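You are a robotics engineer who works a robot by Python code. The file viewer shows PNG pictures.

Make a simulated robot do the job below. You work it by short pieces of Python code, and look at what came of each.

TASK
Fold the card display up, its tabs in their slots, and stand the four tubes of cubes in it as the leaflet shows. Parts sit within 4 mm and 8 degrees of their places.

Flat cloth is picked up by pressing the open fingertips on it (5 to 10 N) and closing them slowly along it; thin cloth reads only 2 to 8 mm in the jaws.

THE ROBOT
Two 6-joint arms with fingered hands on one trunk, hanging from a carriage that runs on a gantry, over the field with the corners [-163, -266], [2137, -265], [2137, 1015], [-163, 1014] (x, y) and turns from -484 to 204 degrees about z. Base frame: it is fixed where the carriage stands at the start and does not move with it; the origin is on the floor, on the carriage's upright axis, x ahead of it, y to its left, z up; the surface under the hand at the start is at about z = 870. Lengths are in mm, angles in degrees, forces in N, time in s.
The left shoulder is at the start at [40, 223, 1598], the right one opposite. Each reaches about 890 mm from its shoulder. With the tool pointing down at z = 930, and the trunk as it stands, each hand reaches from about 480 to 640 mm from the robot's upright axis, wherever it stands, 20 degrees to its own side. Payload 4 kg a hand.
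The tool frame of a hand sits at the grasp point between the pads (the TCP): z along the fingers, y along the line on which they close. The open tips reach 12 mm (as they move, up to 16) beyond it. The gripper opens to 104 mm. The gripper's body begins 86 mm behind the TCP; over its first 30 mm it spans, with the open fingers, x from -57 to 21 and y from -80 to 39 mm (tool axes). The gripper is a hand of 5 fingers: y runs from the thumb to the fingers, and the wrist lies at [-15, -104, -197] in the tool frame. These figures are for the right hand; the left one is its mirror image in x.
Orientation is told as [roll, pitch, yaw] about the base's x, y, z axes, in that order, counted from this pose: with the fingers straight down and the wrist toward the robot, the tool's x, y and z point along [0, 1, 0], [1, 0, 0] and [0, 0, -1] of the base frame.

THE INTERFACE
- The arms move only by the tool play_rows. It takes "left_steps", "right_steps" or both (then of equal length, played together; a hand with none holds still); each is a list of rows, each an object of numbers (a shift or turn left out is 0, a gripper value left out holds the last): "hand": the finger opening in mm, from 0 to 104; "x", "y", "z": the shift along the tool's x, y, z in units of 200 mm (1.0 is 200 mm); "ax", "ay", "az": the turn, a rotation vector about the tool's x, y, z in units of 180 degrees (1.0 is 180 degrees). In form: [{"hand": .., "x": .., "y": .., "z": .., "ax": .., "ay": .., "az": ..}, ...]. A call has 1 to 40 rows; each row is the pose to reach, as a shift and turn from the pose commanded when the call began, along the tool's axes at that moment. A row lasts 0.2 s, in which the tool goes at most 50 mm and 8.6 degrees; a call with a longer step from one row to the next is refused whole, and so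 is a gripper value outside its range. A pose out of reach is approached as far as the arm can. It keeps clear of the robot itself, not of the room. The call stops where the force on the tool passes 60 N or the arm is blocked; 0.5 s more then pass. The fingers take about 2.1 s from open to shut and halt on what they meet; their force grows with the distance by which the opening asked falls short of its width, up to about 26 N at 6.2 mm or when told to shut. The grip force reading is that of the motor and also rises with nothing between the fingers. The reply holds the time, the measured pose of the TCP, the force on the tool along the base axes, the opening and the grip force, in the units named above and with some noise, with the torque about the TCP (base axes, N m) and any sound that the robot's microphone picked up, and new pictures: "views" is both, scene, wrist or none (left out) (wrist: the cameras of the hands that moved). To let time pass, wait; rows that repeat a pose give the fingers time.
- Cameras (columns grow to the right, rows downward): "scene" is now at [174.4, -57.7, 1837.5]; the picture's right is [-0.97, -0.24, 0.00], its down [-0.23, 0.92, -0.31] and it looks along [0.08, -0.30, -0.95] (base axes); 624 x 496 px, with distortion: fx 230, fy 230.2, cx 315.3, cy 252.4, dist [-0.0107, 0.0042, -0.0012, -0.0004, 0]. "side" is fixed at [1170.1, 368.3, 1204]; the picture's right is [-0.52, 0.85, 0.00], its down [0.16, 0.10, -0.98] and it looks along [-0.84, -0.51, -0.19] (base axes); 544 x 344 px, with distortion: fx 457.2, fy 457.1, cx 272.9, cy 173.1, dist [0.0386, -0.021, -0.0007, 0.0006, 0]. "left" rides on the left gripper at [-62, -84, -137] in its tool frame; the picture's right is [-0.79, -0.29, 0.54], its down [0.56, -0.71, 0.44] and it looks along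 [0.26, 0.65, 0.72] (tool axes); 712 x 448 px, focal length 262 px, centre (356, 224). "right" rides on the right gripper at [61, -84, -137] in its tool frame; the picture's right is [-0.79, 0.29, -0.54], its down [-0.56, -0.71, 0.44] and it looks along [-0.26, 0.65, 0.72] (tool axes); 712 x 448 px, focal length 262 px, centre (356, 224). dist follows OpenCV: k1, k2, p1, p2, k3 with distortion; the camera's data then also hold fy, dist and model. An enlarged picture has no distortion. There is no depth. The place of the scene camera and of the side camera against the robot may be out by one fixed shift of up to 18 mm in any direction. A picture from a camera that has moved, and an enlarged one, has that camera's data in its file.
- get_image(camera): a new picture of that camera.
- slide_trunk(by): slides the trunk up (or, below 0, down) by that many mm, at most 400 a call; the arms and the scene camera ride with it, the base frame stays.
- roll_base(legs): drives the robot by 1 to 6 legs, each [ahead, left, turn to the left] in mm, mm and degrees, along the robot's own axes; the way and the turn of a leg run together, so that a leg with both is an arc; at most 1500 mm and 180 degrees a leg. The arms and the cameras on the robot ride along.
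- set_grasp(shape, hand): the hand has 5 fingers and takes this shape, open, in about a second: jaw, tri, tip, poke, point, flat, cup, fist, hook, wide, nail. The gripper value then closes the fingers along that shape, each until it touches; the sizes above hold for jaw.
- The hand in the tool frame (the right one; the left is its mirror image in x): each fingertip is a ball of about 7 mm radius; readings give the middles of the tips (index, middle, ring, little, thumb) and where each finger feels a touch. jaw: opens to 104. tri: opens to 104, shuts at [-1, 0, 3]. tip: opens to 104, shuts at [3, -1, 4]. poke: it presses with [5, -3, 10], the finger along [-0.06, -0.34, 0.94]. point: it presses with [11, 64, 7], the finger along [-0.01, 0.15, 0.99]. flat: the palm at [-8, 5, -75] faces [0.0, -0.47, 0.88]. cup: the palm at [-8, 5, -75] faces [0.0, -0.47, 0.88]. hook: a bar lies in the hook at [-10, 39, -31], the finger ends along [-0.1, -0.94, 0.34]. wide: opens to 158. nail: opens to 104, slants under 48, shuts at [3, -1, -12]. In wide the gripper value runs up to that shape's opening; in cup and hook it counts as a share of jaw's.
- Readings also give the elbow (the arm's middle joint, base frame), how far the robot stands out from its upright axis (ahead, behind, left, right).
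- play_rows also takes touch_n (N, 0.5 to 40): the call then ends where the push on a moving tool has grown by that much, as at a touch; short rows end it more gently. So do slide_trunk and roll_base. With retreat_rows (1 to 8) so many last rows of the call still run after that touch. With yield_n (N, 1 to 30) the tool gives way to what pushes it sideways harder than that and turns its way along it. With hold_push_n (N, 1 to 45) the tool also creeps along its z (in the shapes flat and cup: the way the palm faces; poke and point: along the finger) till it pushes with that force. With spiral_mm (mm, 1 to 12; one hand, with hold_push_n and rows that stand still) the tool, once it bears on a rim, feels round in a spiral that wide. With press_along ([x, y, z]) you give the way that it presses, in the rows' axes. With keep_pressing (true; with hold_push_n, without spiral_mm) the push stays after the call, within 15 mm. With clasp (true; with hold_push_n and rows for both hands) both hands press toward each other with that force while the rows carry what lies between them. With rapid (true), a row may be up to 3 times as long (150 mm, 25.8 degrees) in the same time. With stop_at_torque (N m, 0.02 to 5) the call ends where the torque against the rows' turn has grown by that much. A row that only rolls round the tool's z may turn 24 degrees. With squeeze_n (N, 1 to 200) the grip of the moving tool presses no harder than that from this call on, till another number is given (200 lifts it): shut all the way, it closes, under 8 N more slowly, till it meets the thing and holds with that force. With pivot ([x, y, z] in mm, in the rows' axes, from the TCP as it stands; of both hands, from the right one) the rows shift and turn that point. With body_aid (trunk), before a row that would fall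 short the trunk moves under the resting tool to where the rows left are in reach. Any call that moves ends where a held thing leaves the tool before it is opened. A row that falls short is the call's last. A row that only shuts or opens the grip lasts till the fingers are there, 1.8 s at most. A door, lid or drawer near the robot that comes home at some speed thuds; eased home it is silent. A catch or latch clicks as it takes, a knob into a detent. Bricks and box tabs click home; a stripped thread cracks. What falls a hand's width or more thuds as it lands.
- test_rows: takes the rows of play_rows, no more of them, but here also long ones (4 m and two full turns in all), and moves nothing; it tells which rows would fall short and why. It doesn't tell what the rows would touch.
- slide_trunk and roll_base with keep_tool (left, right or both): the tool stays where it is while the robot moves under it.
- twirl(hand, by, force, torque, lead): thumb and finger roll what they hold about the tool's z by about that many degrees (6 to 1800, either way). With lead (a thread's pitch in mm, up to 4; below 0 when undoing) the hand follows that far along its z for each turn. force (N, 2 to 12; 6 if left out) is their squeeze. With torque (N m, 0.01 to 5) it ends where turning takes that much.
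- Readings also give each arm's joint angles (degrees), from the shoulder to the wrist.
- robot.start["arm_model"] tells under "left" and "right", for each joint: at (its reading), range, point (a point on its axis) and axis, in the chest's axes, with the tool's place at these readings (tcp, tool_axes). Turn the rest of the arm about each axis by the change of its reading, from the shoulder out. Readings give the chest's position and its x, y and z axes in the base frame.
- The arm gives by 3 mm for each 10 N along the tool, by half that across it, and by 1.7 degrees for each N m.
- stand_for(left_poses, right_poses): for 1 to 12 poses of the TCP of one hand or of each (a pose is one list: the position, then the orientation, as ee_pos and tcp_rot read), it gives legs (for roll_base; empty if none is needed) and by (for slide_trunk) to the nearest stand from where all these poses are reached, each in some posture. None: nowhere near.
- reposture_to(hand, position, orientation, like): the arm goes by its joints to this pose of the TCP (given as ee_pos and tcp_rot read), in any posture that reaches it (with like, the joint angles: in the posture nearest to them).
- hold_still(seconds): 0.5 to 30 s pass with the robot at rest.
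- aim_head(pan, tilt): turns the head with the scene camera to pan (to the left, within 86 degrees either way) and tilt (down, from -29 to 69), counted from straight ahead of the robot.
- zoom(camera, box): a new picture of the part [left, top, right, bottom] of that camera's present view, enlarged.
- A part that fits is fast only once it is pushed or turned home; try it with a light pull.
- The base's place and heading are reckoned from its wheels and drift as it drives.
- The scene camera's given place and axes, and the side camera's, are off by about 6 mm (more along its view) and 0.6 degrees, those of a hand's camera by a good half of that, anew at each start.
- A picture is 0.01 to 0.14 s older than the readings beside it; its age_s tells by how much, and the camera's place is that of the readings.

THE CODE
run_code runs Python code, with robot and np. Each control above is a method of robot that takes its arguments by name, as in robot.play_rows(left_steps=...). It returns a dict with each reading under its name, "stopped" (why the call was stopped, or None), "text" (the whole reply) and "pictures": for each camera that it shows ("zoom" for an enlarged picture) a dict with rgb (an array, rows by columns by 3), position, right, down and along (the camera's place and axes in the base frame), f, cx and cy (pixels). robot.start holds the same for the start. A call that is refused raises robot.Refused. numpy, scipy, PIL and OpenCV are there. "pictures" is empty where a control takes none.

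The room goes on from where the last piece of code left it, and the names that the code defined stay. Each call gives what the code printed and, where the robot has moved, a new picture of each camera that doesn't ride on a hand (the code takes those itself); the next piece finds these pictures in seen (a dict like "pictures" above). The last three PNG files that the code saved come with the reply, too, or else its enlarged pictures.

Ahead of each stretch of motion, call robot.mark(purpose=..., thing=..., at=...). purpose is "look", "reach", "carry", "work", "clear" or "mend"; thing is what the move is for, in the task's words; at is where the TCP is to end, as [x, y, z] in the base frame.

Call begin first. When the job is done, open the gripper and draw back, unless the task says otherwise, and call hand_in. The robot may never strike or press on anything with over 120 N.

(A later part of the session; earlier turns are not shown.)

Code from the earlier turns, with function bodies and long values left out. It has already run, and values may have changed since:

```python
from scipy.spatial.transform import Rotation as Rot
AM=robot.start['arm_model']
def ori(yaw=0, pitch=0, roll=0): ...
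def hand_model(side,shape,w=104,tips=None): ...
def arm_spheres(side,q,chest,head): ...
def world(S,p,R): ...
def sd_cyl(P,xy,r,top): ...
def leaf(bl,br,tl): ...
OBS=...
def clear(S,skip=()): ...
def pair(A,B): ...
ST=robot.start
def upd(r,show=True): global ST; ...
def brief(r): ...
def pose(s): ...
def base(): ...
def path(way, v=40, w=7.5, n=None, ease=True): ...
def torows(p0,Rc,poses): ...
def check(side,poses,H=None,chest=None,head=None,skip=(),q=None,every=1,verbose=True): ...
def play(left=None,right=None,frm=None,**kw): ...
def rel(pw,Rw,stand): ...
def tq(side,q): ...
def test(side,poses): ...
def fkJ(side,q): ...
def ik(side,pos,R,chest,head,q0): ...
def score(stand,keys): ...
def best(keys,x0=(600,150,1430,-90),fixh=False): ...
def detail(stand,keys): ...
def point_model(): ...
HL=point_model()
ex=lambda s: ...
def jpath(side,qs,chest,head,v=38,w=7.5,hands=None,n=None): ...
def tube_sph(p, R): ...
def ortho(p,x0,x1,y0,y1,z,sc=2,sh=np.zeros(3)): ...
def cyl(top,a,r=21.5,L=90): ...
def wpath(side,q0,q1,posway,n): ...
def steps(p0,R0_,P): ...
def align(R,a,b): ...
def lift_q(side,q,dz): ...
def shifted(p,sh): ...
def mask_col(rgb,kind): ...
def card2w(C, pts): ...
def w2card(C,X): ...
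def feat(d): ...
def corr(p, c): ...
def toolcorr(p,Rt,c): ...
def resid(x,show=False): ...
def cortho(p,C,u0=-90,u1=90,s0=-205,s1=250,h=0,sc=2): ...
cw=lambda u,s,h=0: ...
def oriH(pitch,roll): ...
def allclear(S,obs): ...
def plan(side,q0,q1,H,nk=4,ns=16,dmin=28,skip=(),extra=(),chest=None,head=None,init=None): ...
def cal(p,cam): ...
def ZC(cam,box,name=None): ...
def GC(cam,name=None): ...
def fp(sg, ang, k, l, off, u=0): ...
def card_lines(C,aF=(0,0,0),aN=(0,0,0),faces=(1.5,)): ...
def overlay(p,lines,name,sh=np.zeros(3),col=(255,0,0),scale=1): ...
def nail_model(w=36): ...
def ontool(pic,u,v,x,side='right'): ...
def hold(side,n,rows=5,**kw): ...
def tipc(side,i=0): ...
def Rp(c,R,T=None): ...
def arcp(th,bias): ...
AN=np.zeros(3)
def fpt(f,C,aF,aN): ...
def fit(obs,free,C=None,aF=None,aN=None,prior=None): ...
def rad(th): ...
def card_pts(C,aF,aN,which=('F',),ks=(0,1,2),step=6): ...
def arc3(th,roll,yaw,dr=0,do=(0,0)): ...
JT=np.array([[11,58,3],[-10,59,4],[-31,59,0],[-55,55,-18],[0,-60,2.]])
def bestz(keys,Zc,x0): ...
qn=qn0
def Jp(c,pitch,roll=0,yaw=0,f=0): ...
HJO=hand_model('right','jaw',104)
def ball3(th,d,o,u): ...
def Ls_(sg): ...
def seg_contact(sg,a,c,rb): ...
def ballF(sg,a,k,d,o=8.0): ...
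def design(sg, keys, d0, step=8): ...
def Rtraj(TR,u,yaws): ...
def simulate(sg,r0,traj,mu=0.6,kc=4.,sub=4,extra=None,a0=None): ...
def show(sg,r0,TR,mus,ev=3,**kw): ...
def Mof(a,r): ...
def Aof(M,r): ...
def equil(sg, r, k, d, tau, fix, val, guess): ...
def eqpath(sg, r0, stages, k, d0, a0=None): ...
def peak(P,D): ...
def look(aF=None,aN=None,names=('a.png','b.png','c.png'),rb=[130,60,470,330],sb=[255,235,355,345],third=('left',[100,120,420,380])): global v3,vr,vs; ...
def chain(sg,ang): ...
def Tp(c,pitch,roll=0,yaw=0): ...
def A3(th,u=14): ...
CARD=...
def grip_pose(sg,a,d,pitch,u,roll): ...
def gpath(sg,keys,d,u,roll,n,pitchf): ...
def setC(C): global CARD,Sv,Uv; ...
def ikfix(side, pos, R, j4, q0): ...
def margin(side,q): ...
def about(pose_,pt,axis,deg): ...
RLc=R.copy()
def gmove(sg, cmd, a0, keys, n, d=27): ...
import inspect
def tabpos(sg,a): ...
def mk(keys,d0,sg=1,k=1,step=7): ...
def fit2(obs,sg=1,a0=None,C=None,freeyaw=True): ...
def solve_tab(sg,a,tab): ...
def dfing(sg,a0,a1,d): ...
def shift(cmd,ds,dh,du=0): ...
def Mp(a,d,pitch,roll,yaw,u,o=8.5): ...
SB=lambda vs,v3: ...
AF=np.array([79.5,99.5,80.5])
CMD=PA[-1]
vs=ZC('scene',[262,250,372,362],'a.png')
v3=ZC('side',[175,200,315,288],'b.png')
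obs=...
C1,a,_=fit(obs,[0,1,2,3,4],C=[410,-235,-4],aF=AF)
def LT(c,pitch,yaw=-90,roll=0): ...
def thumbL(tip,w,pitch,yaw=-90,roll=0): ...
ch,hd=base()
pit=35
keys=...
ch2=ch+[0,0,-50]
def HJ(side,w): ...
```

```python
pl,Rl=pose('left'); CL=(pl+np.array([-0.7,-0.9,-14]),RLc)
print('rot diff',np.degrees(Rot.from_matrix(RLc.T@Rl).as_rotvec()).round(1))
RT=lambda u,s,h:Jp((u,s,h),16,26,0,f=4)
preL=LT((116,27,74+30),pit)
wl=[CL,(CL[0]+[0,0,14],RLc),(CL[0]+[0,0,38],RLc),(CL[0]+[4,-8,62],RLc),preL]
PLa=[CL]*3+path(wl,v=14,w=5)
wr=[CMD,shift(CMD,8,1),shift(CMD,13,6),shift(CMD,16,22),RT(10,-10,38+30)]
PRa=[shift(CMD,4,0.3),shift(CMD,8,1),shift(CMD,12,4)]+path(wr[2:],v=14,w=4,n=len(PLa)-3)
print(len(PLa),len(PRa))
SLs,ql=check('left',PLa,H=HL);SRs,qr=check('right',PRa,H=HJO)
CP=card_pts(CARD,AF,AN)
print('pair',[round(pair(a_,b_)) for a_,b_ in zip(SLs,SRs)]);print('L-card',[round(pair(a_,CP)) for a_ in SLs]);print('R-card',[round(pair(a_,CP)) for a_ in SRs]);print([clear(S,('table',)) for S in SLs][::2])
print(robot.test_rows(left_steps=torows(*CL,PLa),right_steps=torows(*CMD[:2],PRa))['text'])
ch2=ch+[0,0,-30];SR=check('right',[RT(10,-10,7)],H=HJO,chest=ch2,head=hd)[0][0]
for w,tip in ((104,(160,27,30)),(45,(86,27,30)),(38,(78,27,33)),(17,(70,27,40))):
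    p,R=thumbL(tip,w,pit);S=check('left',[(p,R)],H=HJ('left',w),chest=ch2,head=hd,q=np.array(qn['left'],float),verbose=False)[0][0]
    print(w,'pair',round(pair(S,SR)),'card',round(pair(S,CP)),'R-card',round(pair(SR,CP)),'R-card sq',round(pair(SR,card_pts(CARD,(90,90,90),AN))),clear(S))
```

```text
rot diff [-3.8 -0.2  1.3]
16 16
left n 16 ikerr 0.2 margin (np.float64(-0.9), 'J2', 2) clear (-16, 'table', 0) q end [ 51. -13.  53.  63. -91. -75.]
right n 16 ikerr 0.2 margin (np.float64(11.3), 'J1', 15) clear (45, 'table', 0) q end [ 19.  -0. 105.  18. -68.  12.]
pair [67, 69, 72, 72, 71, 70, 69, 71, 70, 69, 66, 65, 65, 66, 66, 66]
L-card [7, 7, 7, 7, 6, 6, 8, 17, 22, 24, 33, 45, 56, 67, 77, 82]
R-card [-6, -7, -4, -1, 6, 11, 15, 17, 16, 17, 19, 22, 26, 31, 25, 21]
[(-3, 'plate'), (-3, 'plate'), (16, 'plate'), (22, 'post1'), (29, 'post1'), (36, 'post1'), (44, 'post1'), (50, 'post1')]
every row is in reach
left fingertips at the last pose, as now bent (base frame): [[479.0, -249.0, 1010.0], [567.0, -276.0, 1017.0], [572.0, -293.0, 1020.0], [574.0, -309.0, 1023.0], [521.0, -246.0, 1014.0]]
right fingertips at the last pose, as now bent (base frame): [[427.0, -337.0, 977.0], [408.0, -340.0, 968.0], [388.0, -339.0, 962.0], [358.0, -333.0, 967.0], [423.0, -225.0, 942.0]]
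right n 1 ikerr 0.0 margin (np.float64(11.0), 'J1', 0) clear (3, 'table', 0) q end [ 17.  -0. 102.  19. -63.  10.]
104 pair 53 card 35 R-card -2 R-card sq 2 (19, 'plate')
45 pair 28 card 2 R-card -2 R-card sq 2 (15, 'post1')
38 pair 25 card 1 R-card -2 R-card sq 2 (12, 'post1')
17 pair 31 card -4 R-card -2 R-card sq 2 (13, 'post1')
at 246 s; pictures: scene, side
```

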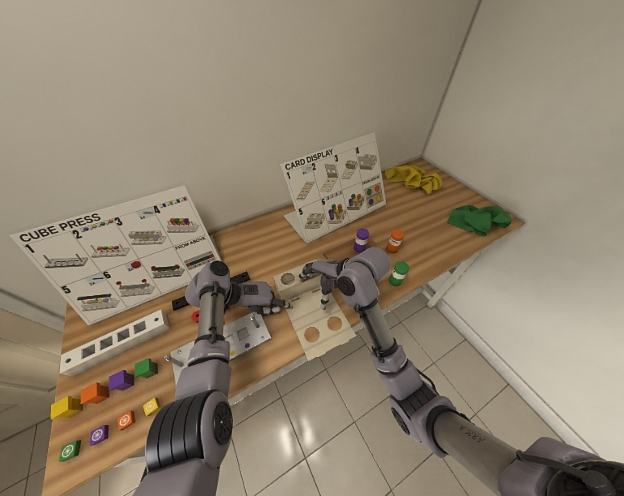

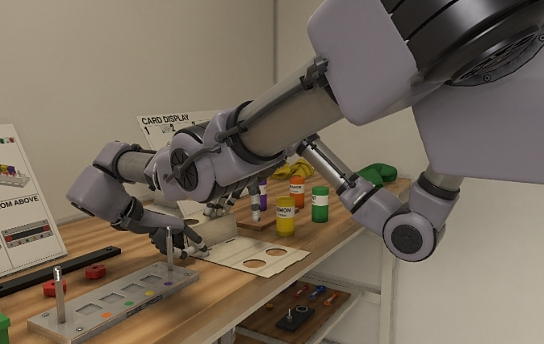

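```python
for pp,ss in ((20,-9),(24,-8),(28,-7)):
    SR=check('right',[Jp((10,ss,7),pp,26,0,f=4)],H=HJO,chest=ch2,head=hd,verbose=False)[0][0];print(pp,round(pair(SR,CP),1),round(pair(SR,card_pts(CARD,(90,90,90),AN)),1),round(pair(SR,card_pts(CARD,(62,100,81),AN)),1))
RT=lambda u,s,h:Jp((u,s,h),22,26,0,f=4)
wr=[shift(CMD,12,4),shift(CMD,16,22),RT(10,-9,36+30)]
PRa=[shift(CMD,4,0.3),shift(CMD,8,1),shift(CMD,12,4)]+path(wr,v=14,w=4,n=len(PLa)-3)
t=robot.test_rows(left_steps=torows(*CL,PLa),right_steps=torows(*CMD[:2],PRa))['text']
if t.count('every row is in reach')>=1 and 'short' not in t:
    robot.mark(purpose='mend',thing='leaning tall box of the card display',at=[float(x) for x in preL[0]-[0,0,30]])
    r=play(left=PLa,right=PRa,frm={'left':CL,'right':CMD[:2]})
    r=upd(robot.set_grasp(shape='jaw',hand='left'),False)
    r=upd(robot.slide_trunk(by=-30))
    print([tipc('right',i).round(1) for i in range(5)]);print([tipc('left',i).round(1) for i in range(5)])
    look(sb=[262,250,372,362],third=('left',[150,60,560,318]))
else: print(t)
```

```text
20 1.0 5.4 -6.2
24 3.6 5.3 -2.5
28 5.4 4.3 0.9
t 251.5 stopped: None
  L [529.2, -264.6, 973.5] [0.1, -35.0, 176.3] F [0.0, 0.7, -0.7] M [-0.03, 0.01, 0.01] w 95.9 ff 0.2
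  R [419.7, -280.4, 963.9] [25.8, -22.1, -93.6] F [0.3, -0.2, -0.9] M [0.01, 0.02, 0.01] w 95.6 ff 0.2
  | left joints allow a turn about the tool's z of: [10.0, -30.0]
  | right joints allow a turn about the tool's z of: [30.0, -130.0]
t 253.8 stopped: None
  L [529.1, -264.3, 945.0] [0.0, -34.9, 176.3] F [-0.7, 0.6, -0.1] M [-0.01, 0.01, 0.02] w 97.0 ff 0.0
  R [418.5, -278.3, 934.3] [25.8, -22.1, -93.6] F [0.0, 0.1, 0.5] M [-0.01, 0.05, 0.01] w 95.6 ff 0.1
[array([21. , 95.8, 84.7]), array([  1.5, 100.8,  75.2]), array([-19. , 102.3,  71.2]), array([-48.1,  96.6,  75.1]), array([  9.9, -11.8,  38.1])]
[array([ 70.2,  11. , 102.6]), array([ 67.9,  32.4, 102.3]), array([ 69.8,  52.2, 104.7]), array([ 84.3,  76.6, 117.7]), array([165.6,  21.7,  36.7])]
at 255 s; pictures: scene, side, a.png, b.png, c.png
```

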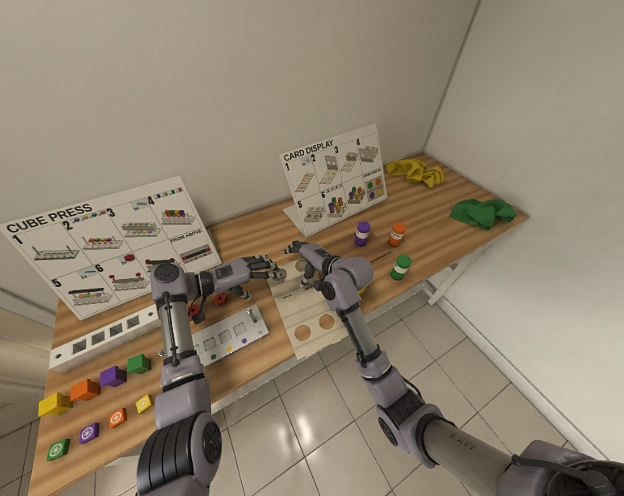

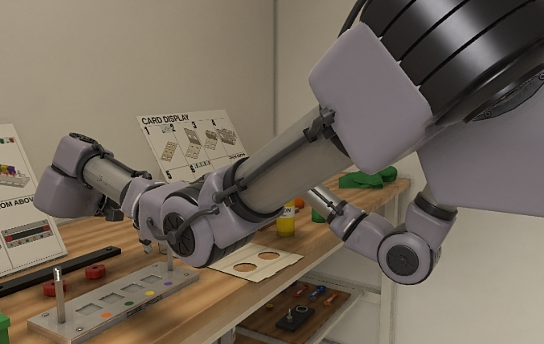

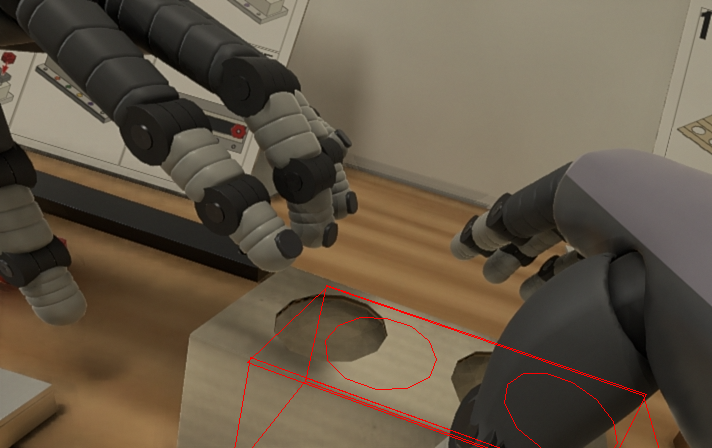

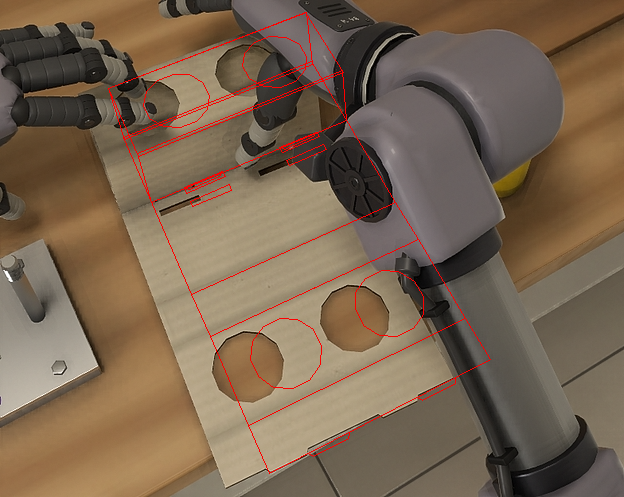

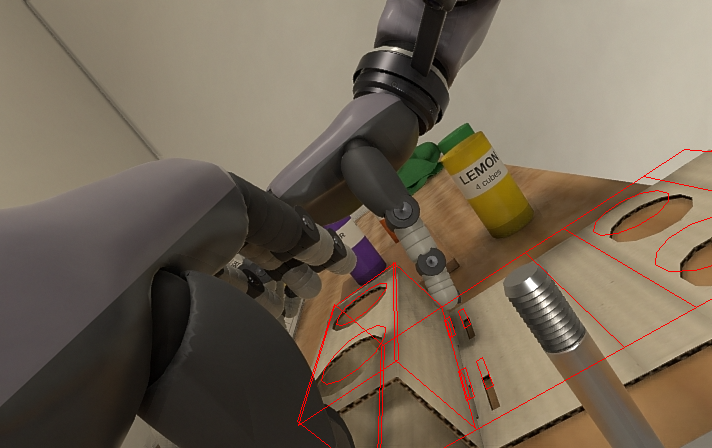

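```python
vs=ZC('scene',[262,250,372,362],'a.png'); vl=ZC('left',[300,200,560,364],'b.png'); vr=ZC('right',[190,200,430,351],'c.png')
```

```text
at 258 s; pictures: a.png, b.png, c.png
```

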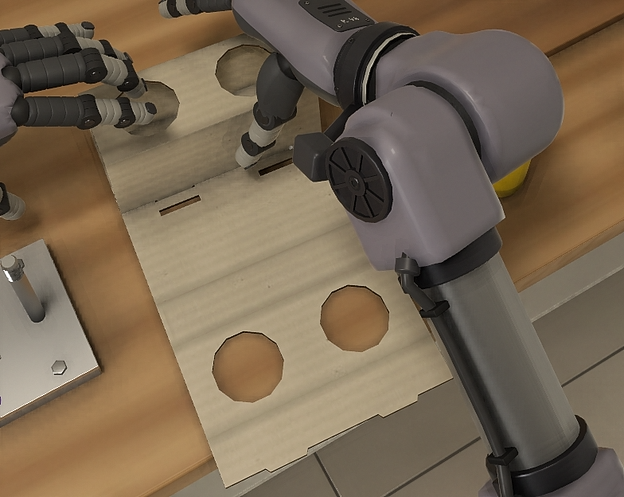

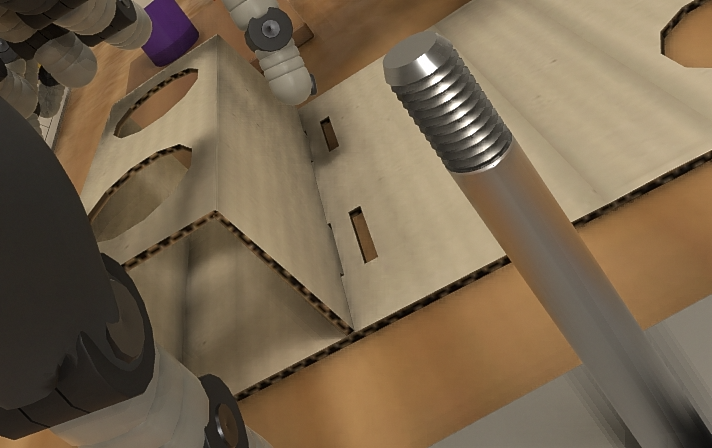

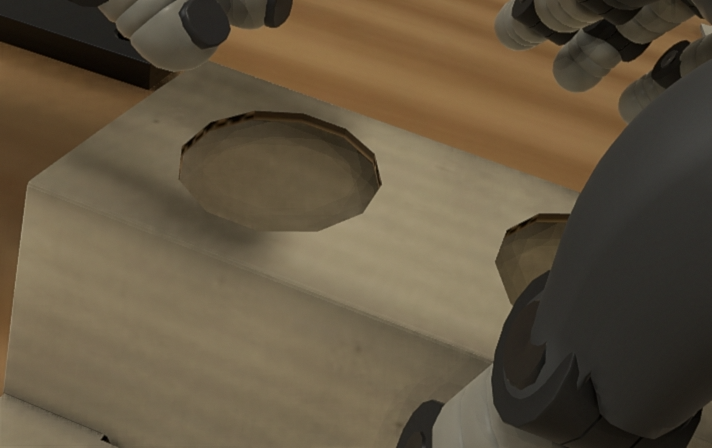

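```python
ob_s=[(vs,('N',2,30.5,78),225,487),(vs,('N',1,31,38),248,367),(vs,('N',1,31,-38),355,318),(vs,('B',38,-6),180,207),(vs,('B',78,5),122,213)]
ob_l=[(vl,('B',78,5),354,330),(vl,('F',2,0,78,-1.5),217,211),(vl,('F',2,0,-78,-1.5),218,35),(vl,('B',38,-6),363,235),(vl,('B',-38,-6),330,134),(vl,('B',-78,5),299,108)]
ob_r=[(vr,('F',2,0,78,-1.5),28,184),(vr,('B',78,5),4,393),(vr,('F',1,31,38,-1.5),280,170)]
for o in (ob_s,ob_l,ob_r): fit(o,[0,1,2],C=[435,-238,-3],aF=AF)
C1,a,_=fit(ob_s+ob_l+ob_r,[0,1,2,3,4],C=[435,-238,-3],aF=AF)
setC(C1);AF=np.array([80.5,99.5,81])
print([tipc('right',i).round(1) for i in range(5)]);print([tipc('left',i).round(1) for i in range(5)])
ch,hd=base();CP=card_pts(CARD,AF,AN)
SR=check('right',[RT(10,-9,7)],H=HJO)[0][0]
for w,tip in ((104,(150,27,30)),(45,(86,27,30)),(38,(78,27,33)),(17,(70,27,40))):
    p,R=thumbL(tip,w,pit);S=check('left',[(p,R)],H=HJ('left',w),q=np.array(qn['left'],float))[0][0]
    print(w,'pair',round(pair(S,SR)),'card',round(pair(S,CP)),'R-card',round(pair(SR,CP)),clear(S))
```

```text
C [434.13, -238.3, -5.05] F [79.5 99.5 80.5] N [0. 0. 0.] res [ 0.3  0.9 -0.  -0.5 -0.3  0.2  0.3 -1.4 -0.3  0.5]
C [430.32, -235.88, -5.01] F [79.5 99.5 80.5] N [0. 0. 0.] res [ 0.3  0.7 -0.4 -0.1  0.  -0.5 -0.1 -0.7 -0.  -0.4 -0.1  0.6]
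C [437.19, -235.21, -6.77] F [79.5 99.5 80.5] N [0. 0. 0.] res [-0.4 -0.3 -0.5  0.2  1.1 -0.4]
C [434.1, -237.03, -5.07] F [81.8 96.3 80.5] N [0. 0. 0.] res [ 0.8  2.2  0.6  0.7  0.4  1.4  0.8 -0.4  0.3  1.5  0.2  4.1 -0.2  0.3  0.3 -1.2 -0.1  2.1 -0.1  1.8 -0.4  2.6  0.   0.9  2.3  1.6  2.1 -0. ]
[array([ 1.2, 95.4, 84.7]), array([-18.2, 100.8,  75.2]), array([-38.6, 102.8,  71.2]), array([-67.8,  97.9,  75.1]), array([-12.6, -11.9,  38.1])]
[array([ 48.3,   9.3, 102.6]), array([ 46.5,  30.8, 102.3]), array([ 48.9,  50.5, 104.7]), array([ 64. ,  74.6, 117.7]), array([143.9,  17.5,  36.7])]
right n 1 ikerr 0.0 margin (np.float64(6.1), 'J1', 0) clear (3, 'table', 0) q end [ 15.  -5. 103.  15. -57.   8.]
left n 1 ikerr 0.0 margin (np.float64(10.7), 'J1', 0) clear (23, 'plate', 0) q end [ 54. -12.  45.  65. -90. -80.]
104 pair 40 card 36 R-card 3 (23, 'plate')
left n 1 ikerr 0.0 margin (np.float64(7.4), 'J1', 0) clear (26, 'table', 0) q end [ 57. -16.  35.  63. -85. -85.]
45 pair 23 card 2 R-card 3 (26, 'table')
left n 1 ikerr 0.1 margin (np.float64(7.0), 'J1', 0) clear (29, 'table', 0) q end [ 58. -16.  34.  63. -84. -85.]
38 pair 21 card 1 R-card 3 (29, 'table')
left n 1 ikerr 0.0 margin (np.float64(7.0), 'J1', 0) clear (34, 'post1', 0) q end [ 58. -16.  35.  63. -84. -85.]
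17 pair 27 card -4 R-card 3 (34, 'post1')
at 258 s; pictures: none, as the robot has not moved
```

```python
CLc=np.array([430.3,-235.9,-5.05]);CRc=np.array([436.5,-235.8,-5.1]);CM=np.array([434.1,-237.0,-5.05])
setC(CRc);RT=lambda u,s,h:Jp((u,s,h),26,26,0,f=4)
pr=pose('right');PRa=path([pr,RT(6,-10,20),RT(10,-9,9.5)],v=9,w=3)
setC(CLc);pl=pose('left');PLa=path([pl+(104,),thumbL((100,27,33),46,pit)+(46,)],v=9,w=3,n=max(7,len(PRa)))
SLs,ql=check('left',PLa);SRs,qr=check('right',PRa,H=HJO);CP=card_pts(CARD,AF,AN)
print('L-card',[round(pair(a_,CP)) for a_ in SLs]);CPr=card_pts(CRc,AF,AN);print('R-card',[round(pair(a_,CPr)) for a_ in SRs])
t=robot.test_rows(left_steps=torows(*pl,PLa),right_steps=torows(*pr,PRa+[PRa[-1]]*(len(PLa)-len(PRa))))['text']
if 'short' not in t:
    robot.mark(purpose='mend',thing='leaning tall box of the card display',at=[float(x) for x in PLa[-1][0]])
    r=play(left=PLa,right=PRa,frm={'left':pl,'right':pr});CL=PLa[-1];CR=PRa[-1]
    r=hold('right',36,rows=10)
    print([tipc('right',i).round(1) for i in range(5)]);print([tipc('left',i).round(1) for i in range(5)])
    vl=ZC('left',[220,200,520,389],'a.png'); vr=ZC('right',[150,200,450,389],'b.png')
else: print(t)
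```

```text
left n 7 ikerr 0.2 margin (np.float64(8.1), 'J1', 6) clear (20, 'plate', 0) q end [ 56. -15.  39.  63. -86. -83.]
right n 5 ikerr 0.2 margin (np.float64(5.0), 'J1', 4) clear (5, 'table', 4) q end [ 13.  -5. 105.  15. -53.   5.]
L-card [38, 32, 26, 20, 15, 9, 6]
R-card [14, 13, 11, 9, 7]
t 263.0 stopped: None
  L [502.2, -269.3, 925.9] [-0.1, -35.0, 174.9] F [0.2, -0.1, -0.5] M [0.0, 0.0, -0.01] w 46.2 ff 0.0
  R [442.6, -283.3, 911.0] [26.0, -25.6, -94.8] F [-0.4, 0.4, -1.0] M [-0.03, 0.01, -0.02] w 95.6 ff 0.1
  | left joints allow a turn about the tool's z of: [0.0, -30.0]
  | right joints allow a turn about the tool's z of: [10.0, -140.0]
t 265.6 stopped: None
  L [501.7, -270.5, 927.4] [-0.2, -35.1, 174.9] F [0.7, -0.5, 0.8] M [0.01, -0.01, -0.01] w 46.2 ff 0.0
  R [439.9, -284.4, 906.0] [26.6, -23.2, -95.3] F [-1.3, 6.8, 37.2] M [2.24, -0.19, 0.12] w 93.4 ff 0.0
  | left_mean force: [0.08, 0.04, 0.12]
  | right_mean force: [-3.36, 4.18, 28.16]
  | right_touch: [-, -, -, -, [-3.0, -63.9, 8.0]]
  | right joints allow a turn about the tool's z of: [10.0, -150.0]
[array([ 25.3, 100.2,  57.6]), array([  5.9, 105.3,  47.9]), array([-14.5, 106.9,  43.7]), array([-43.6, 101.2,  47.1]), array([16.1, -6. ,  9.6])]
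[array([46.7, 19.5, 68.6]), array([47.8, 38. , 68.4]), array([47.9, 57.9, 72.1]), array([55.7, 78.3, 82.1]), array([97.3, 28.1, 34.7])]
at 267 s; pictures: scene, side, a.png, b.png
```

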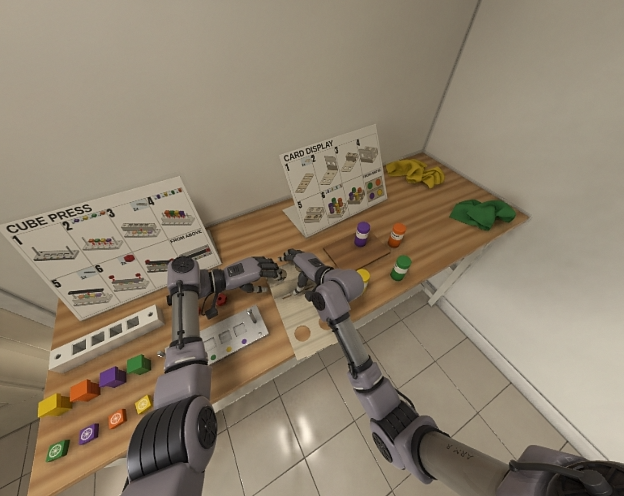

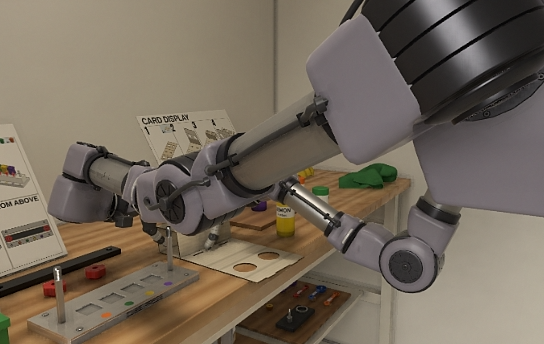

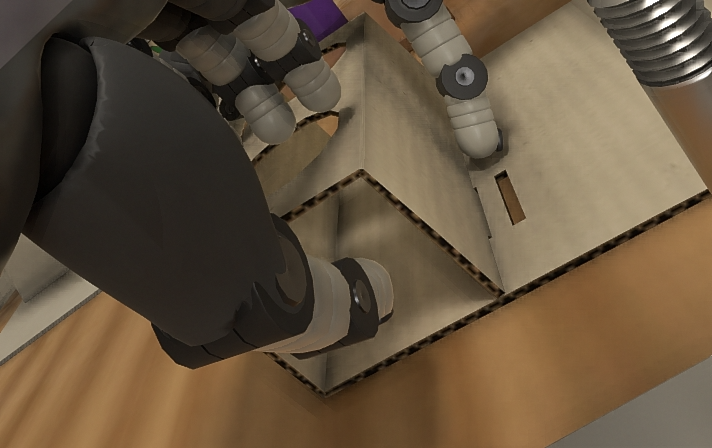

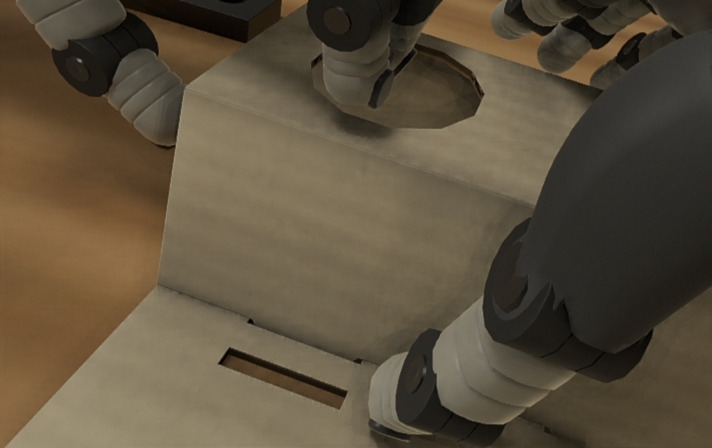

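```python
ob_l=[(vl,('B',78,5),502,294),(vl,('F',2,0,78,-1.5),361,170),(vl,('F',2,0,-78,-1.5),364,12),(vl,('B',38,-6),511,198),(vl,('B',78,68,-3),325,397)]
CLc,_,_=fit(ob_l,[0,1,2],C=CLc,aF=AF)
ob_r=[(vr,('F',2,0,78,-1.5),185,86),(vr,('B',78,5),158,286),(vr,('B',53,-8.3),219,364),(vr,('B',23,-8.3),341,409),(vr,('B',23,-3.7),348,391)]
CRc,_,_=fit(ob_r,[0,1,2],C=CRc,aF=AF)
setC(CLc)
tg=LT((57,26.5,53),pit)
PLa=path([CL,tg+(38,)],v=7,w=3)+[tg+(24,),tg+(0,),tg+(0,)]
print(w2card(CARD,CL[0]).round(1),w2card(CARD,pose('left')[0]).round(1))
t=robot.test_rows(left_steps=torows(*CL[:2],PLa))['text']
if 'short' not in t:
    r=play(left=PLa,frm={'left':CL[:2]},squeeze_n=14);CL=PLa[-1]
    print([tipc('left',i).round(1) for i in range(5)])
    vl=ZC('left',[220,200,520,389],'a.png'); vr=ZC('right',[150,200,450,389],'b.png')
else: print(t)
```

```text
C [430.67, -237.04, -4.89] F [80.5 99.5 81. ] N [0. 0. 0.] res [-0.   0.3  0.9  0.3  1.   0.7 -1.7 -0.5  0.6  0.1]
C [435.02, -240.06, -4.88] F [80.5 99.5 81. ] N [0. 0. 0.] res [-0.2  2.2  0.6 -0.4 -0.1 -0.4 -0.4 -0.2 -0.1 -0.2]
[75.6 26.1 53. ] [73.6 27.3 54.4]
t 271.1 stopped: None
  L [485.1, -268.4, 925.3] [-0.2, -35.8, 175.2] F [1.8, -1.4, 0.2] M [0.11, 0.54, 0.07] w 26.2 ff 14.0
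  R [440.3, -282.4, 904.9] [26.6, -23.2, -95.3] F [-0.3, 10.3, 36.5] M [2.32, -0.2, 0.06] w 92.4 ff 0.0
  | left_mean force: [1.51, -1.09, -0.31]
  | left_touch: [[-10.9, 20.8, 12.0], -, -, -, [-0.2, -21.4, -14.4]]
  | right_mean force: [-0.29, 9.7, 37.21]
  | right_touch: [-, -, -, -, [-4.0, -62.6, 8.1]]
  | left joints allow a turn about the tool's z of: [0.0, -20.0]
[array([38. , 19.6, 61.3]), array([44. , 37.3, 59.6]), array([45.6, 53.8, 60.4]), array([51.4, 73.4, 71.9]), array([70.7, 26.9, 39.9])]
at 272 s; pictures: scene, side, a.png, b.png
```

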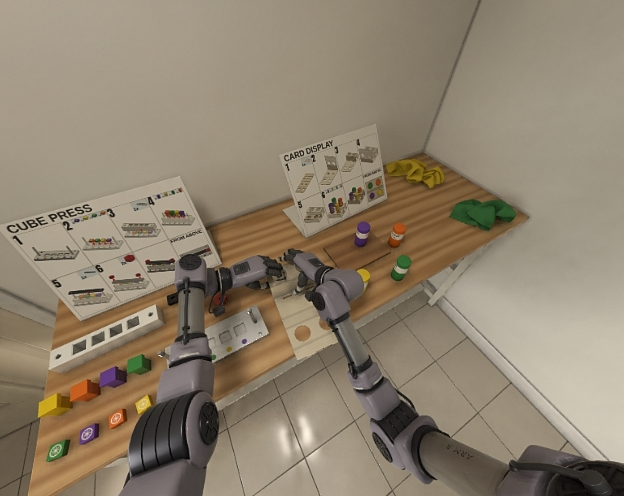

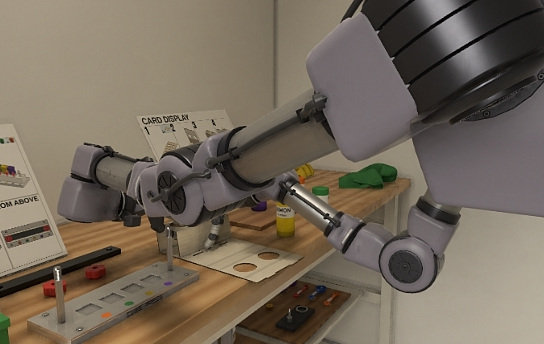

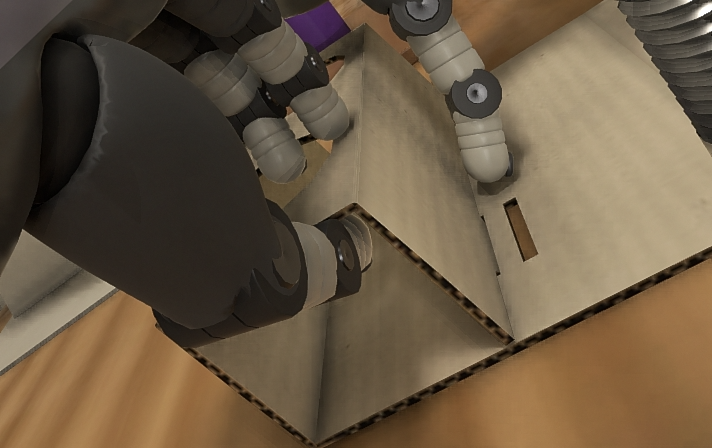

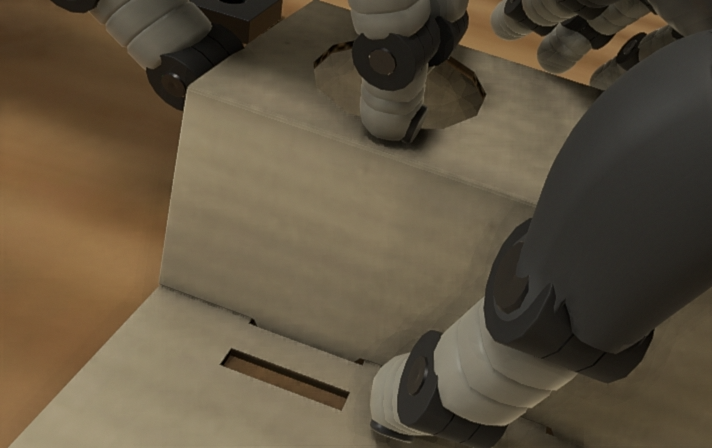

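```python
def lstep(ds,dh,n=3,still=2,**kw):
    global CL
    PA=[shift(CL,ds*(i+1)/n,dh*(i+1)/n)[:2] for i in range(n)];PA+=[PA[-1]]*still
    r=play(left=PA,frm={'left':CL[:2]},**kw);CL=PA[-1];print([tipc('left',i).round(1) for i in (0,4)]);return r
r=lstep(0.7,6,4)
vl=ZC('left',[300,250,480,363],'a.png'); vr=ZC('right',[150,200,450,389],'b.png')
```

```text
t 275.2 stopped: None
  L [486.0, -269.4, 929.0] [-0.5, -36.1, 175.2] F [3.1, -0.4, -3.6] M [0.22, 0.67, -0.01] w 26.2 ff 13.7
  R [440.4, -282.4, 905.0] [26.6, -23.2, -95.3] F [0.2, 9.7, 36.3] M [2.35, -0.18, 0.05] w 92.4 ff 0.0
  | left_mean force: [3.27, -1.21, -3.03]
  | left_touch: [[-11.7, 18.7, 11.3], -, -, -, [-0.3, -21.5, -13.6]]
  | right_mean force: [-0.31, 9.43, 37.05]
  | right_touch: [-, -, -, -, [-4.3, -62.1, 8.6]]
  | left joints allow a turn about the tool's z of: [0.0, -20.0]
[array([41. , 20.3, 65.2]), array([71.8, 27.9, 42.4])]
at 276 s; pictures: scene, side, a.png, b.png
```

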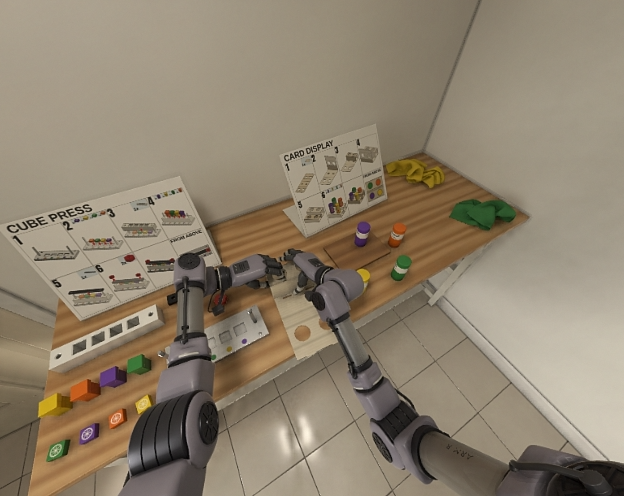

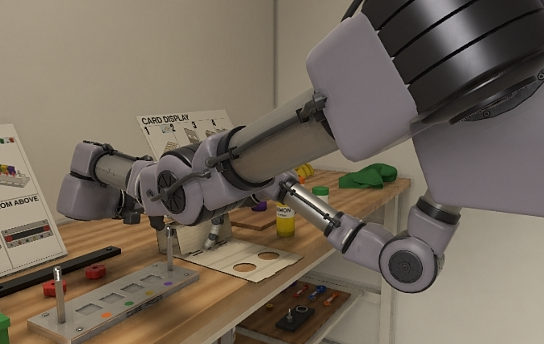

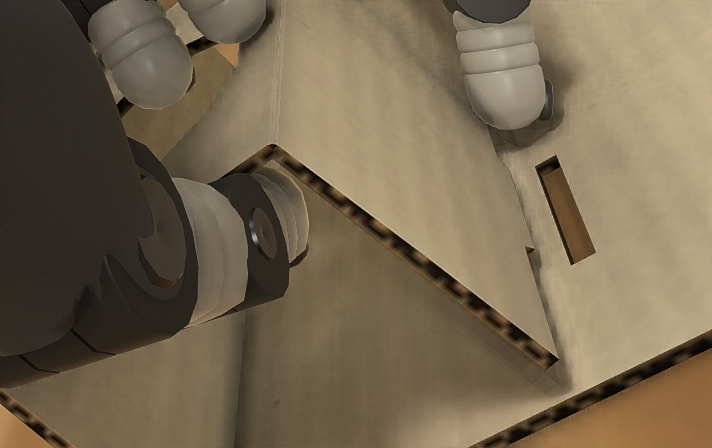

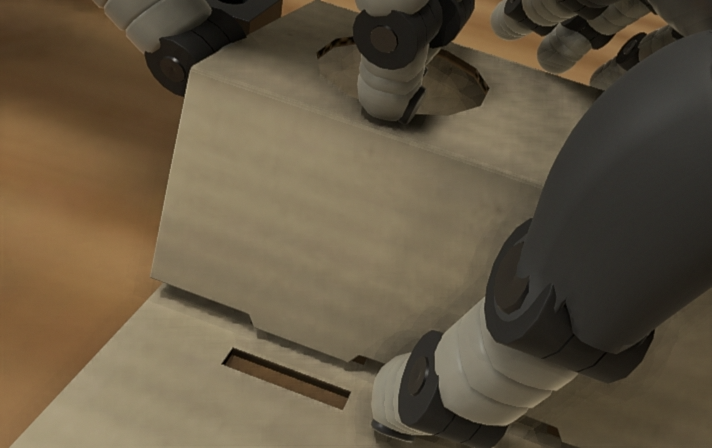

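```python
AF=np.array([80,96,81.])
obs=[(vl,('F',2,53.5,78,-1.5),559,359),(vl,('F',2,53.5,78,1.5),550,369),(vl,('F',2,0,78,-1.5),276,144),(vl,('B',23,-3.7),536,168),(vl,('B',23,-8.3),556,156),(vl,('B',53,-8.3),595,253),(vl,('B',53,-3.7),572,265),
(vr,('F',2,53.5,78,-1.5),151,276),(vr,('F',2,56.5,50,-1.5),254,329),(vr,('F',2,56.5,26,-1.5),345,366),(vr,('F',2,0,78,-1.5),192,67),(vr,('B',53,-8.3),222,364),(vr,('B',23,-8.3),343,409),(vr,('B',23,-3.7),350,392),(vr,('B',53,-3.7),232,349)]
a=fit2(obs,1,AF,C=CM)
overlay(vl,card_lines(CLc,a,AN),'a.png');overlay(vr,card_lines(CRc,a,AN),'b.png')
v3=ZC('side',[175,205,255,256],'c.png')
```

```text
a [80.2 94.5 80.4] dyaw -0.57 shift [-0.1 -2.6  0.2 -2.7] tab [0.7 3.8] res [ 0.5  0.1 -0.5  0.5 -0.7 -0.4  0.1 -0.6  0.3 -0.5  0.3  0.4 -0.   0.5 -0.6  0.5 -0.3 -0.   0.6 -0.3 -0.2  0.1 -0.2 -0.2 -0.   0.5  0.4  0.1  0.3
 -0.6]
at 278 s; pictures: a.png, b.png, c.png
```

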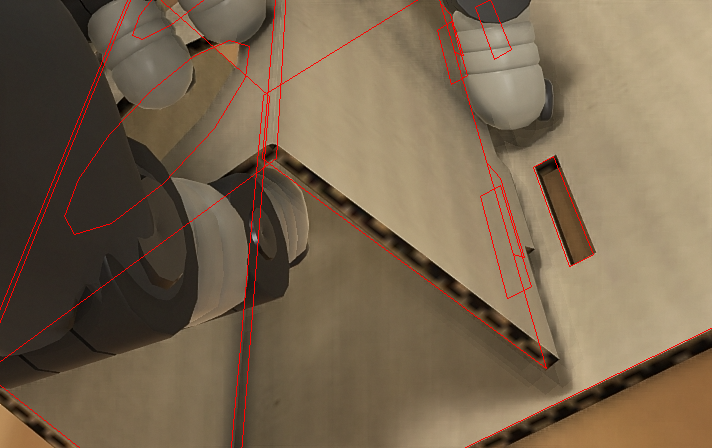

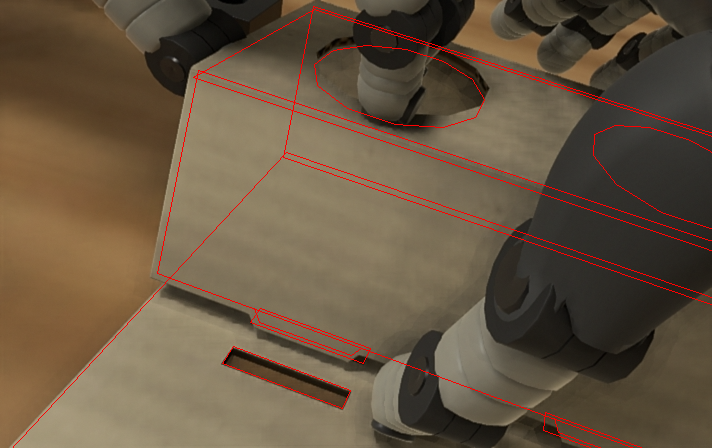

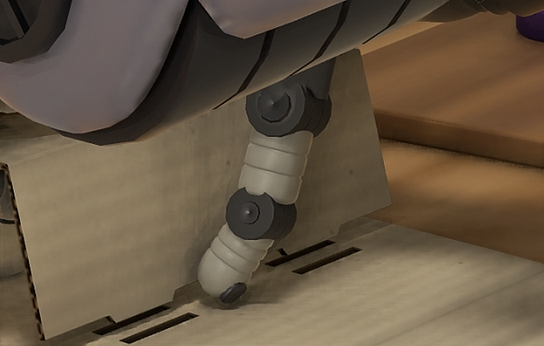

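```python
AF=a.copy()
def dpin(sg,a0,a1,l=54): return (fp(sg,a1,1,l,0)-fp(sg,a0,1,l,0))[1:]
a1=solve_tab(1,AF,(6.4,0.0));dd=dpin(1,AF,a1);print(a1,dd)
r=lstep(dd[0],dd[1]-0.3,3)
vl=ZC('left',[300,250,480,363],'a.png'); vr=ZC('right',[170,270,330,371],'b.png');v3=ZC('side',[175,205,255,256],'c.png')
```

```text
[ 76.3 100.7  80.4] [ 3.5 -2.9]
t 281.1 stopped: None
  L [485.1, -271.6, 928.5] [-0.5, -36.2, 174.9] F [3.0, 0.0, -1.5] M [0.17, 0.59, -0.06] w 26.2 ff 14.3
  R [440.3, -282.4, 905.0] [26.5, -23.1, -95.4] F [0.6, 9.4, 37.3] M [2.32, -0.18, 0.04] w 92.4 ff 0.1
  | left_mean force: [3.14, -0.12, -1.28]
  | left_touch: [[-10.3, 18.9, 10.4], -, -, -, [-0.3, -22.0, -14.2]]
  | right_mean force: [0.01, 9.89, 37.36]
  | right_touch: [-, -, -, -, [-4.4, -62.3, 8.0]]
  | left joints allow a turn about the tool's z of: [0.0, -20.0]
[array([40.3, 22.5, 64.7]), array([71.1, 30.2, 41.8])]
at 283 s; pictures: scene, side, a.png, b.png, c.png
```

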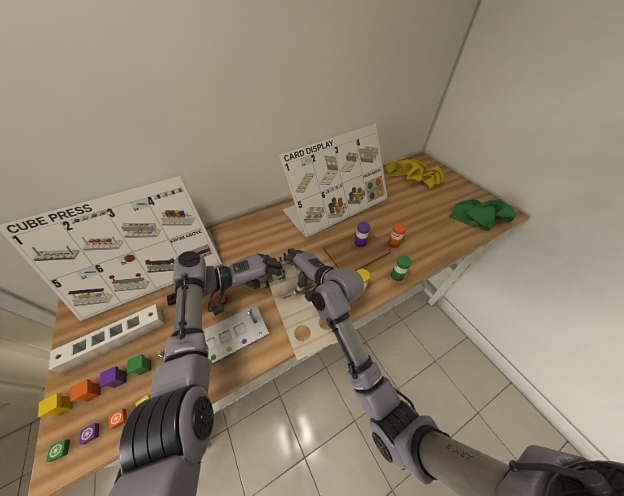

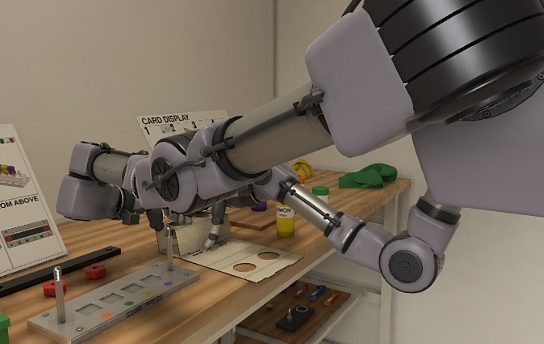

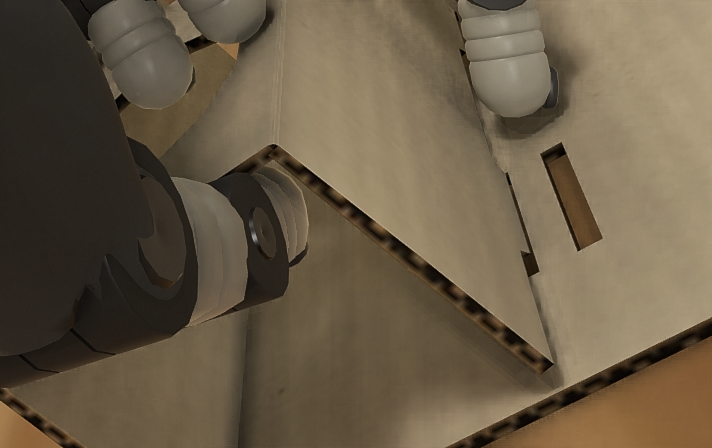

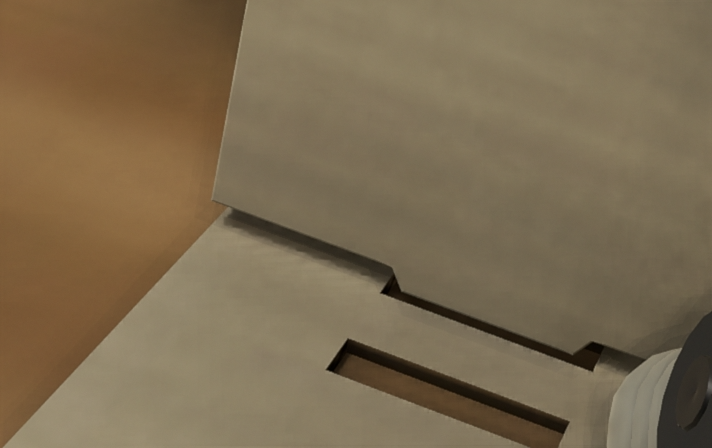

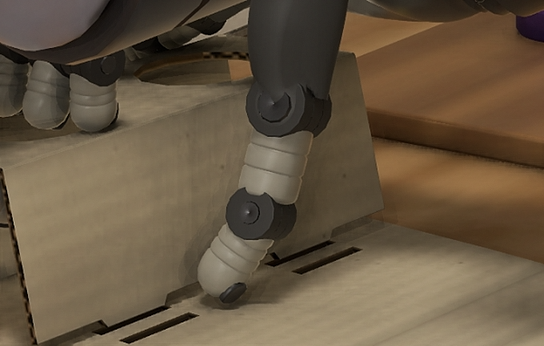

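```python
SBR=lambda vr:[(vr,('B',53,3.7),380,293),(vr,('B',23,3.7),594,372),(vr,('B',53,-8.3),326,371),(vr,('B',53,-3.7),348,339),(vr,('B',23,-3.7),570,421)]
SB3=lambda v3:[(v3,('B',-23,3.7),279,264),(v3,('B',-53,3.7),335,241),(v3,('B',-23,-8.3),303,274),(v3,('B',-53,-8.3),361,250),(v3,('B',53,-8.3),131,343),(v3,('B',23,-8.3),197,316)]
obs=[(vl,('F',2,53.5,78,-1.5),554,364),(vl,('F',2,53.5,78,1.5),544,375),(vl,('F',2,0,78,-1.5),276,144),(vl,('B',23,-3.7),541,154),(vl,('B',23,-8.3),562,142),(vl,('B',53,-8.3),603,238),(vl,('B',53,-3.7),578,251),(vl,('B',53,3.7),539,272),(vl,('B',23,3.7),509,172),
(vr,('F',2,53.5,78,-1.5),211,199),(vr,('F',2,56.5,50,-1.5),401,291),(vr,('F',2,56.5,26,-1.5),573,353),
(v3,('F',2,53.5,-78,-1.5),384,208),(v3,('F',2,0,-78,-1.5),356,54),(v3,('F',2,53.5,78,-1.5),37,345)]+SBR(vr)+SB3(v3)
a=fit2(obs,1,(77,99,80.5),C=CM)
```

```text
a [77.6 98.4 81.2] dyaw 0.19 shift [-0.9 -3.   0.7 -3.3 -1.3 -0.2] tab [5.1 1.5] res [ 0.4  0.5 -0.5  0.7 -0.4 -0.6 -0.  -0.4 -0.  -0.4  0.3  0.2  0.3  0.2  0.3  0.1 -0.3 -0.3 -0.3  0.2  0.1 -0.   0.2  0.2  0.3  0.  -0.1 -0.2  0.3
 -0.2 -0.  -0.2  0.1 -0.2 -0.1 -0.1 -0.1 -0.   0.2  0.1 -1.7  0.8  0.5  0.2 -0.6 -0.   0.9 -0.4 -0.5  0.2  0.9 -0.3]
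at 283 s; pictures: none, as the robot has not moved
```

```python
AF=a.copy();a1=solve_tab(1,AF,(5.9,-1.2));dd=dpin(1,AF,a1);print(a1,dd)
r=lstep(dd[0]*0.8,dd[1]-0.7,2)
vl=ZC('left',[300,250,480,363],'a.png'); vr=ZC('right',[170,270,330,371],'b.png');v3=ZC('side',[175,205,255,256],'c.png')
```

```text
[78.9 99.4 81.2] [-1.3 -1.9]
t 285.5 stopped: None
  L [484.4, -272.3, 924.9] [-0.2, -36.1, 175.1] F [2.0, 0.5, -1.2] M [0.16, 0.55, -0.04] w 26.2 ff 14.2
  R [440.3, -282.4, 904.9] [26.5, -23.1, -95.4] F [-0.3, 10.1, 37.2] M [2.29, -0.18, 0.04] w 92.4 ff 0.0
  | left_mean force: [2.91, -0.03, 0.05]
  | left_touch: [[-10.6, 19.1, 10.8], -, -, -, [0.0, -22.0, -13.7]]
  | right_mean force: [0.1, 10.0, 36.87]
  | right_touch: [-, -, -, -, [-4.2, -61.6, 8.2]]
  | left joints allow a turn about the tool's z of: [0.0, -20.0]
  | heard: click, click
[array([39.6, 23.3, 61.1]), array([71. , 31.4, 39.1])]
at 287 s; pictures: scene, side, a.png, b.png, c.png
```

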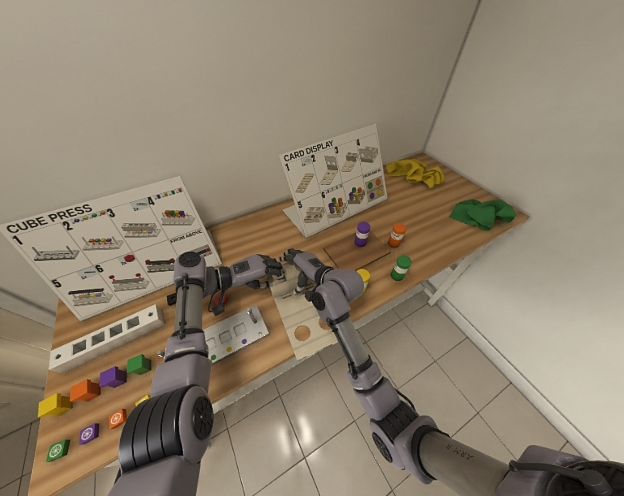

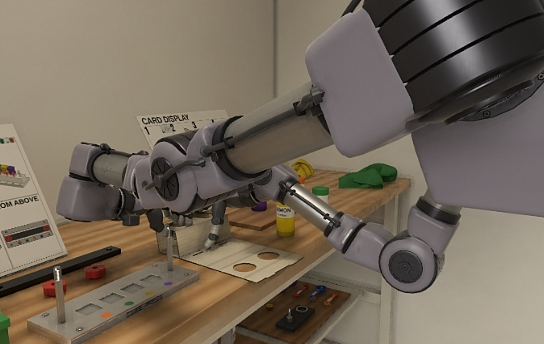

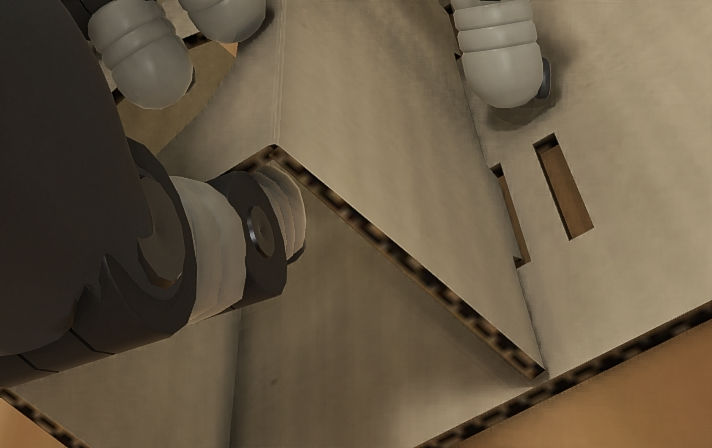

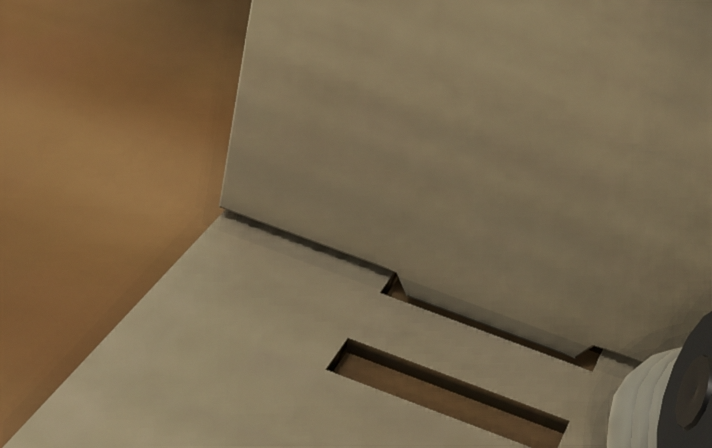

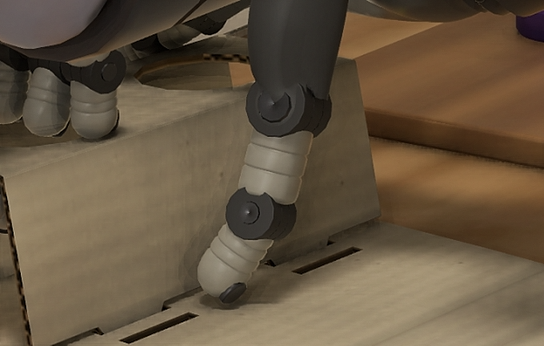

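```python
r=lstep(-4,0.5,3)
vl=ZC('left',[300,250,480,363],'a.png'); vr=ZC('right',[170,270,330,371],'b.png');v3=ZC('side',[175,205,255,256],'c.png')
```

```text
t 290.1 stopped: None
  L [485.1, -268.5, 925.7] [-0.1, -36.0, 175.1] F [0.2, -6.0, -5.4] M [0.11, 0.51, -0.03] w 26.1 ff 13.8
  R [440.2, -282.8, 905.0] [26.6, -23.1, -95.5] F [0.5, 10.1, 35.8] M [2.31, -0.23, 0.07] w 92.4 ff 0.1
  | left_mean force: [0.66, -5.19, -5.43]
  | left_touch: [[-11.1, 17.6, 10.3], -, -, -, [-0.2, -20.6, -13.7]]
  | right_mean force: [1.13, 10.19, 36.89]
  | right_touch: [-, -, -, -, [-3.7, -62.4, 8.2]]
  | left joints allow a turn about the tool's z of: [0.0, -20.0]
[array([40. , 19.4, 60.1]), array([70.8, 27.4, 39.6])]
at 292 s; pictures: scene, side, a.png, b.png, c.png
```

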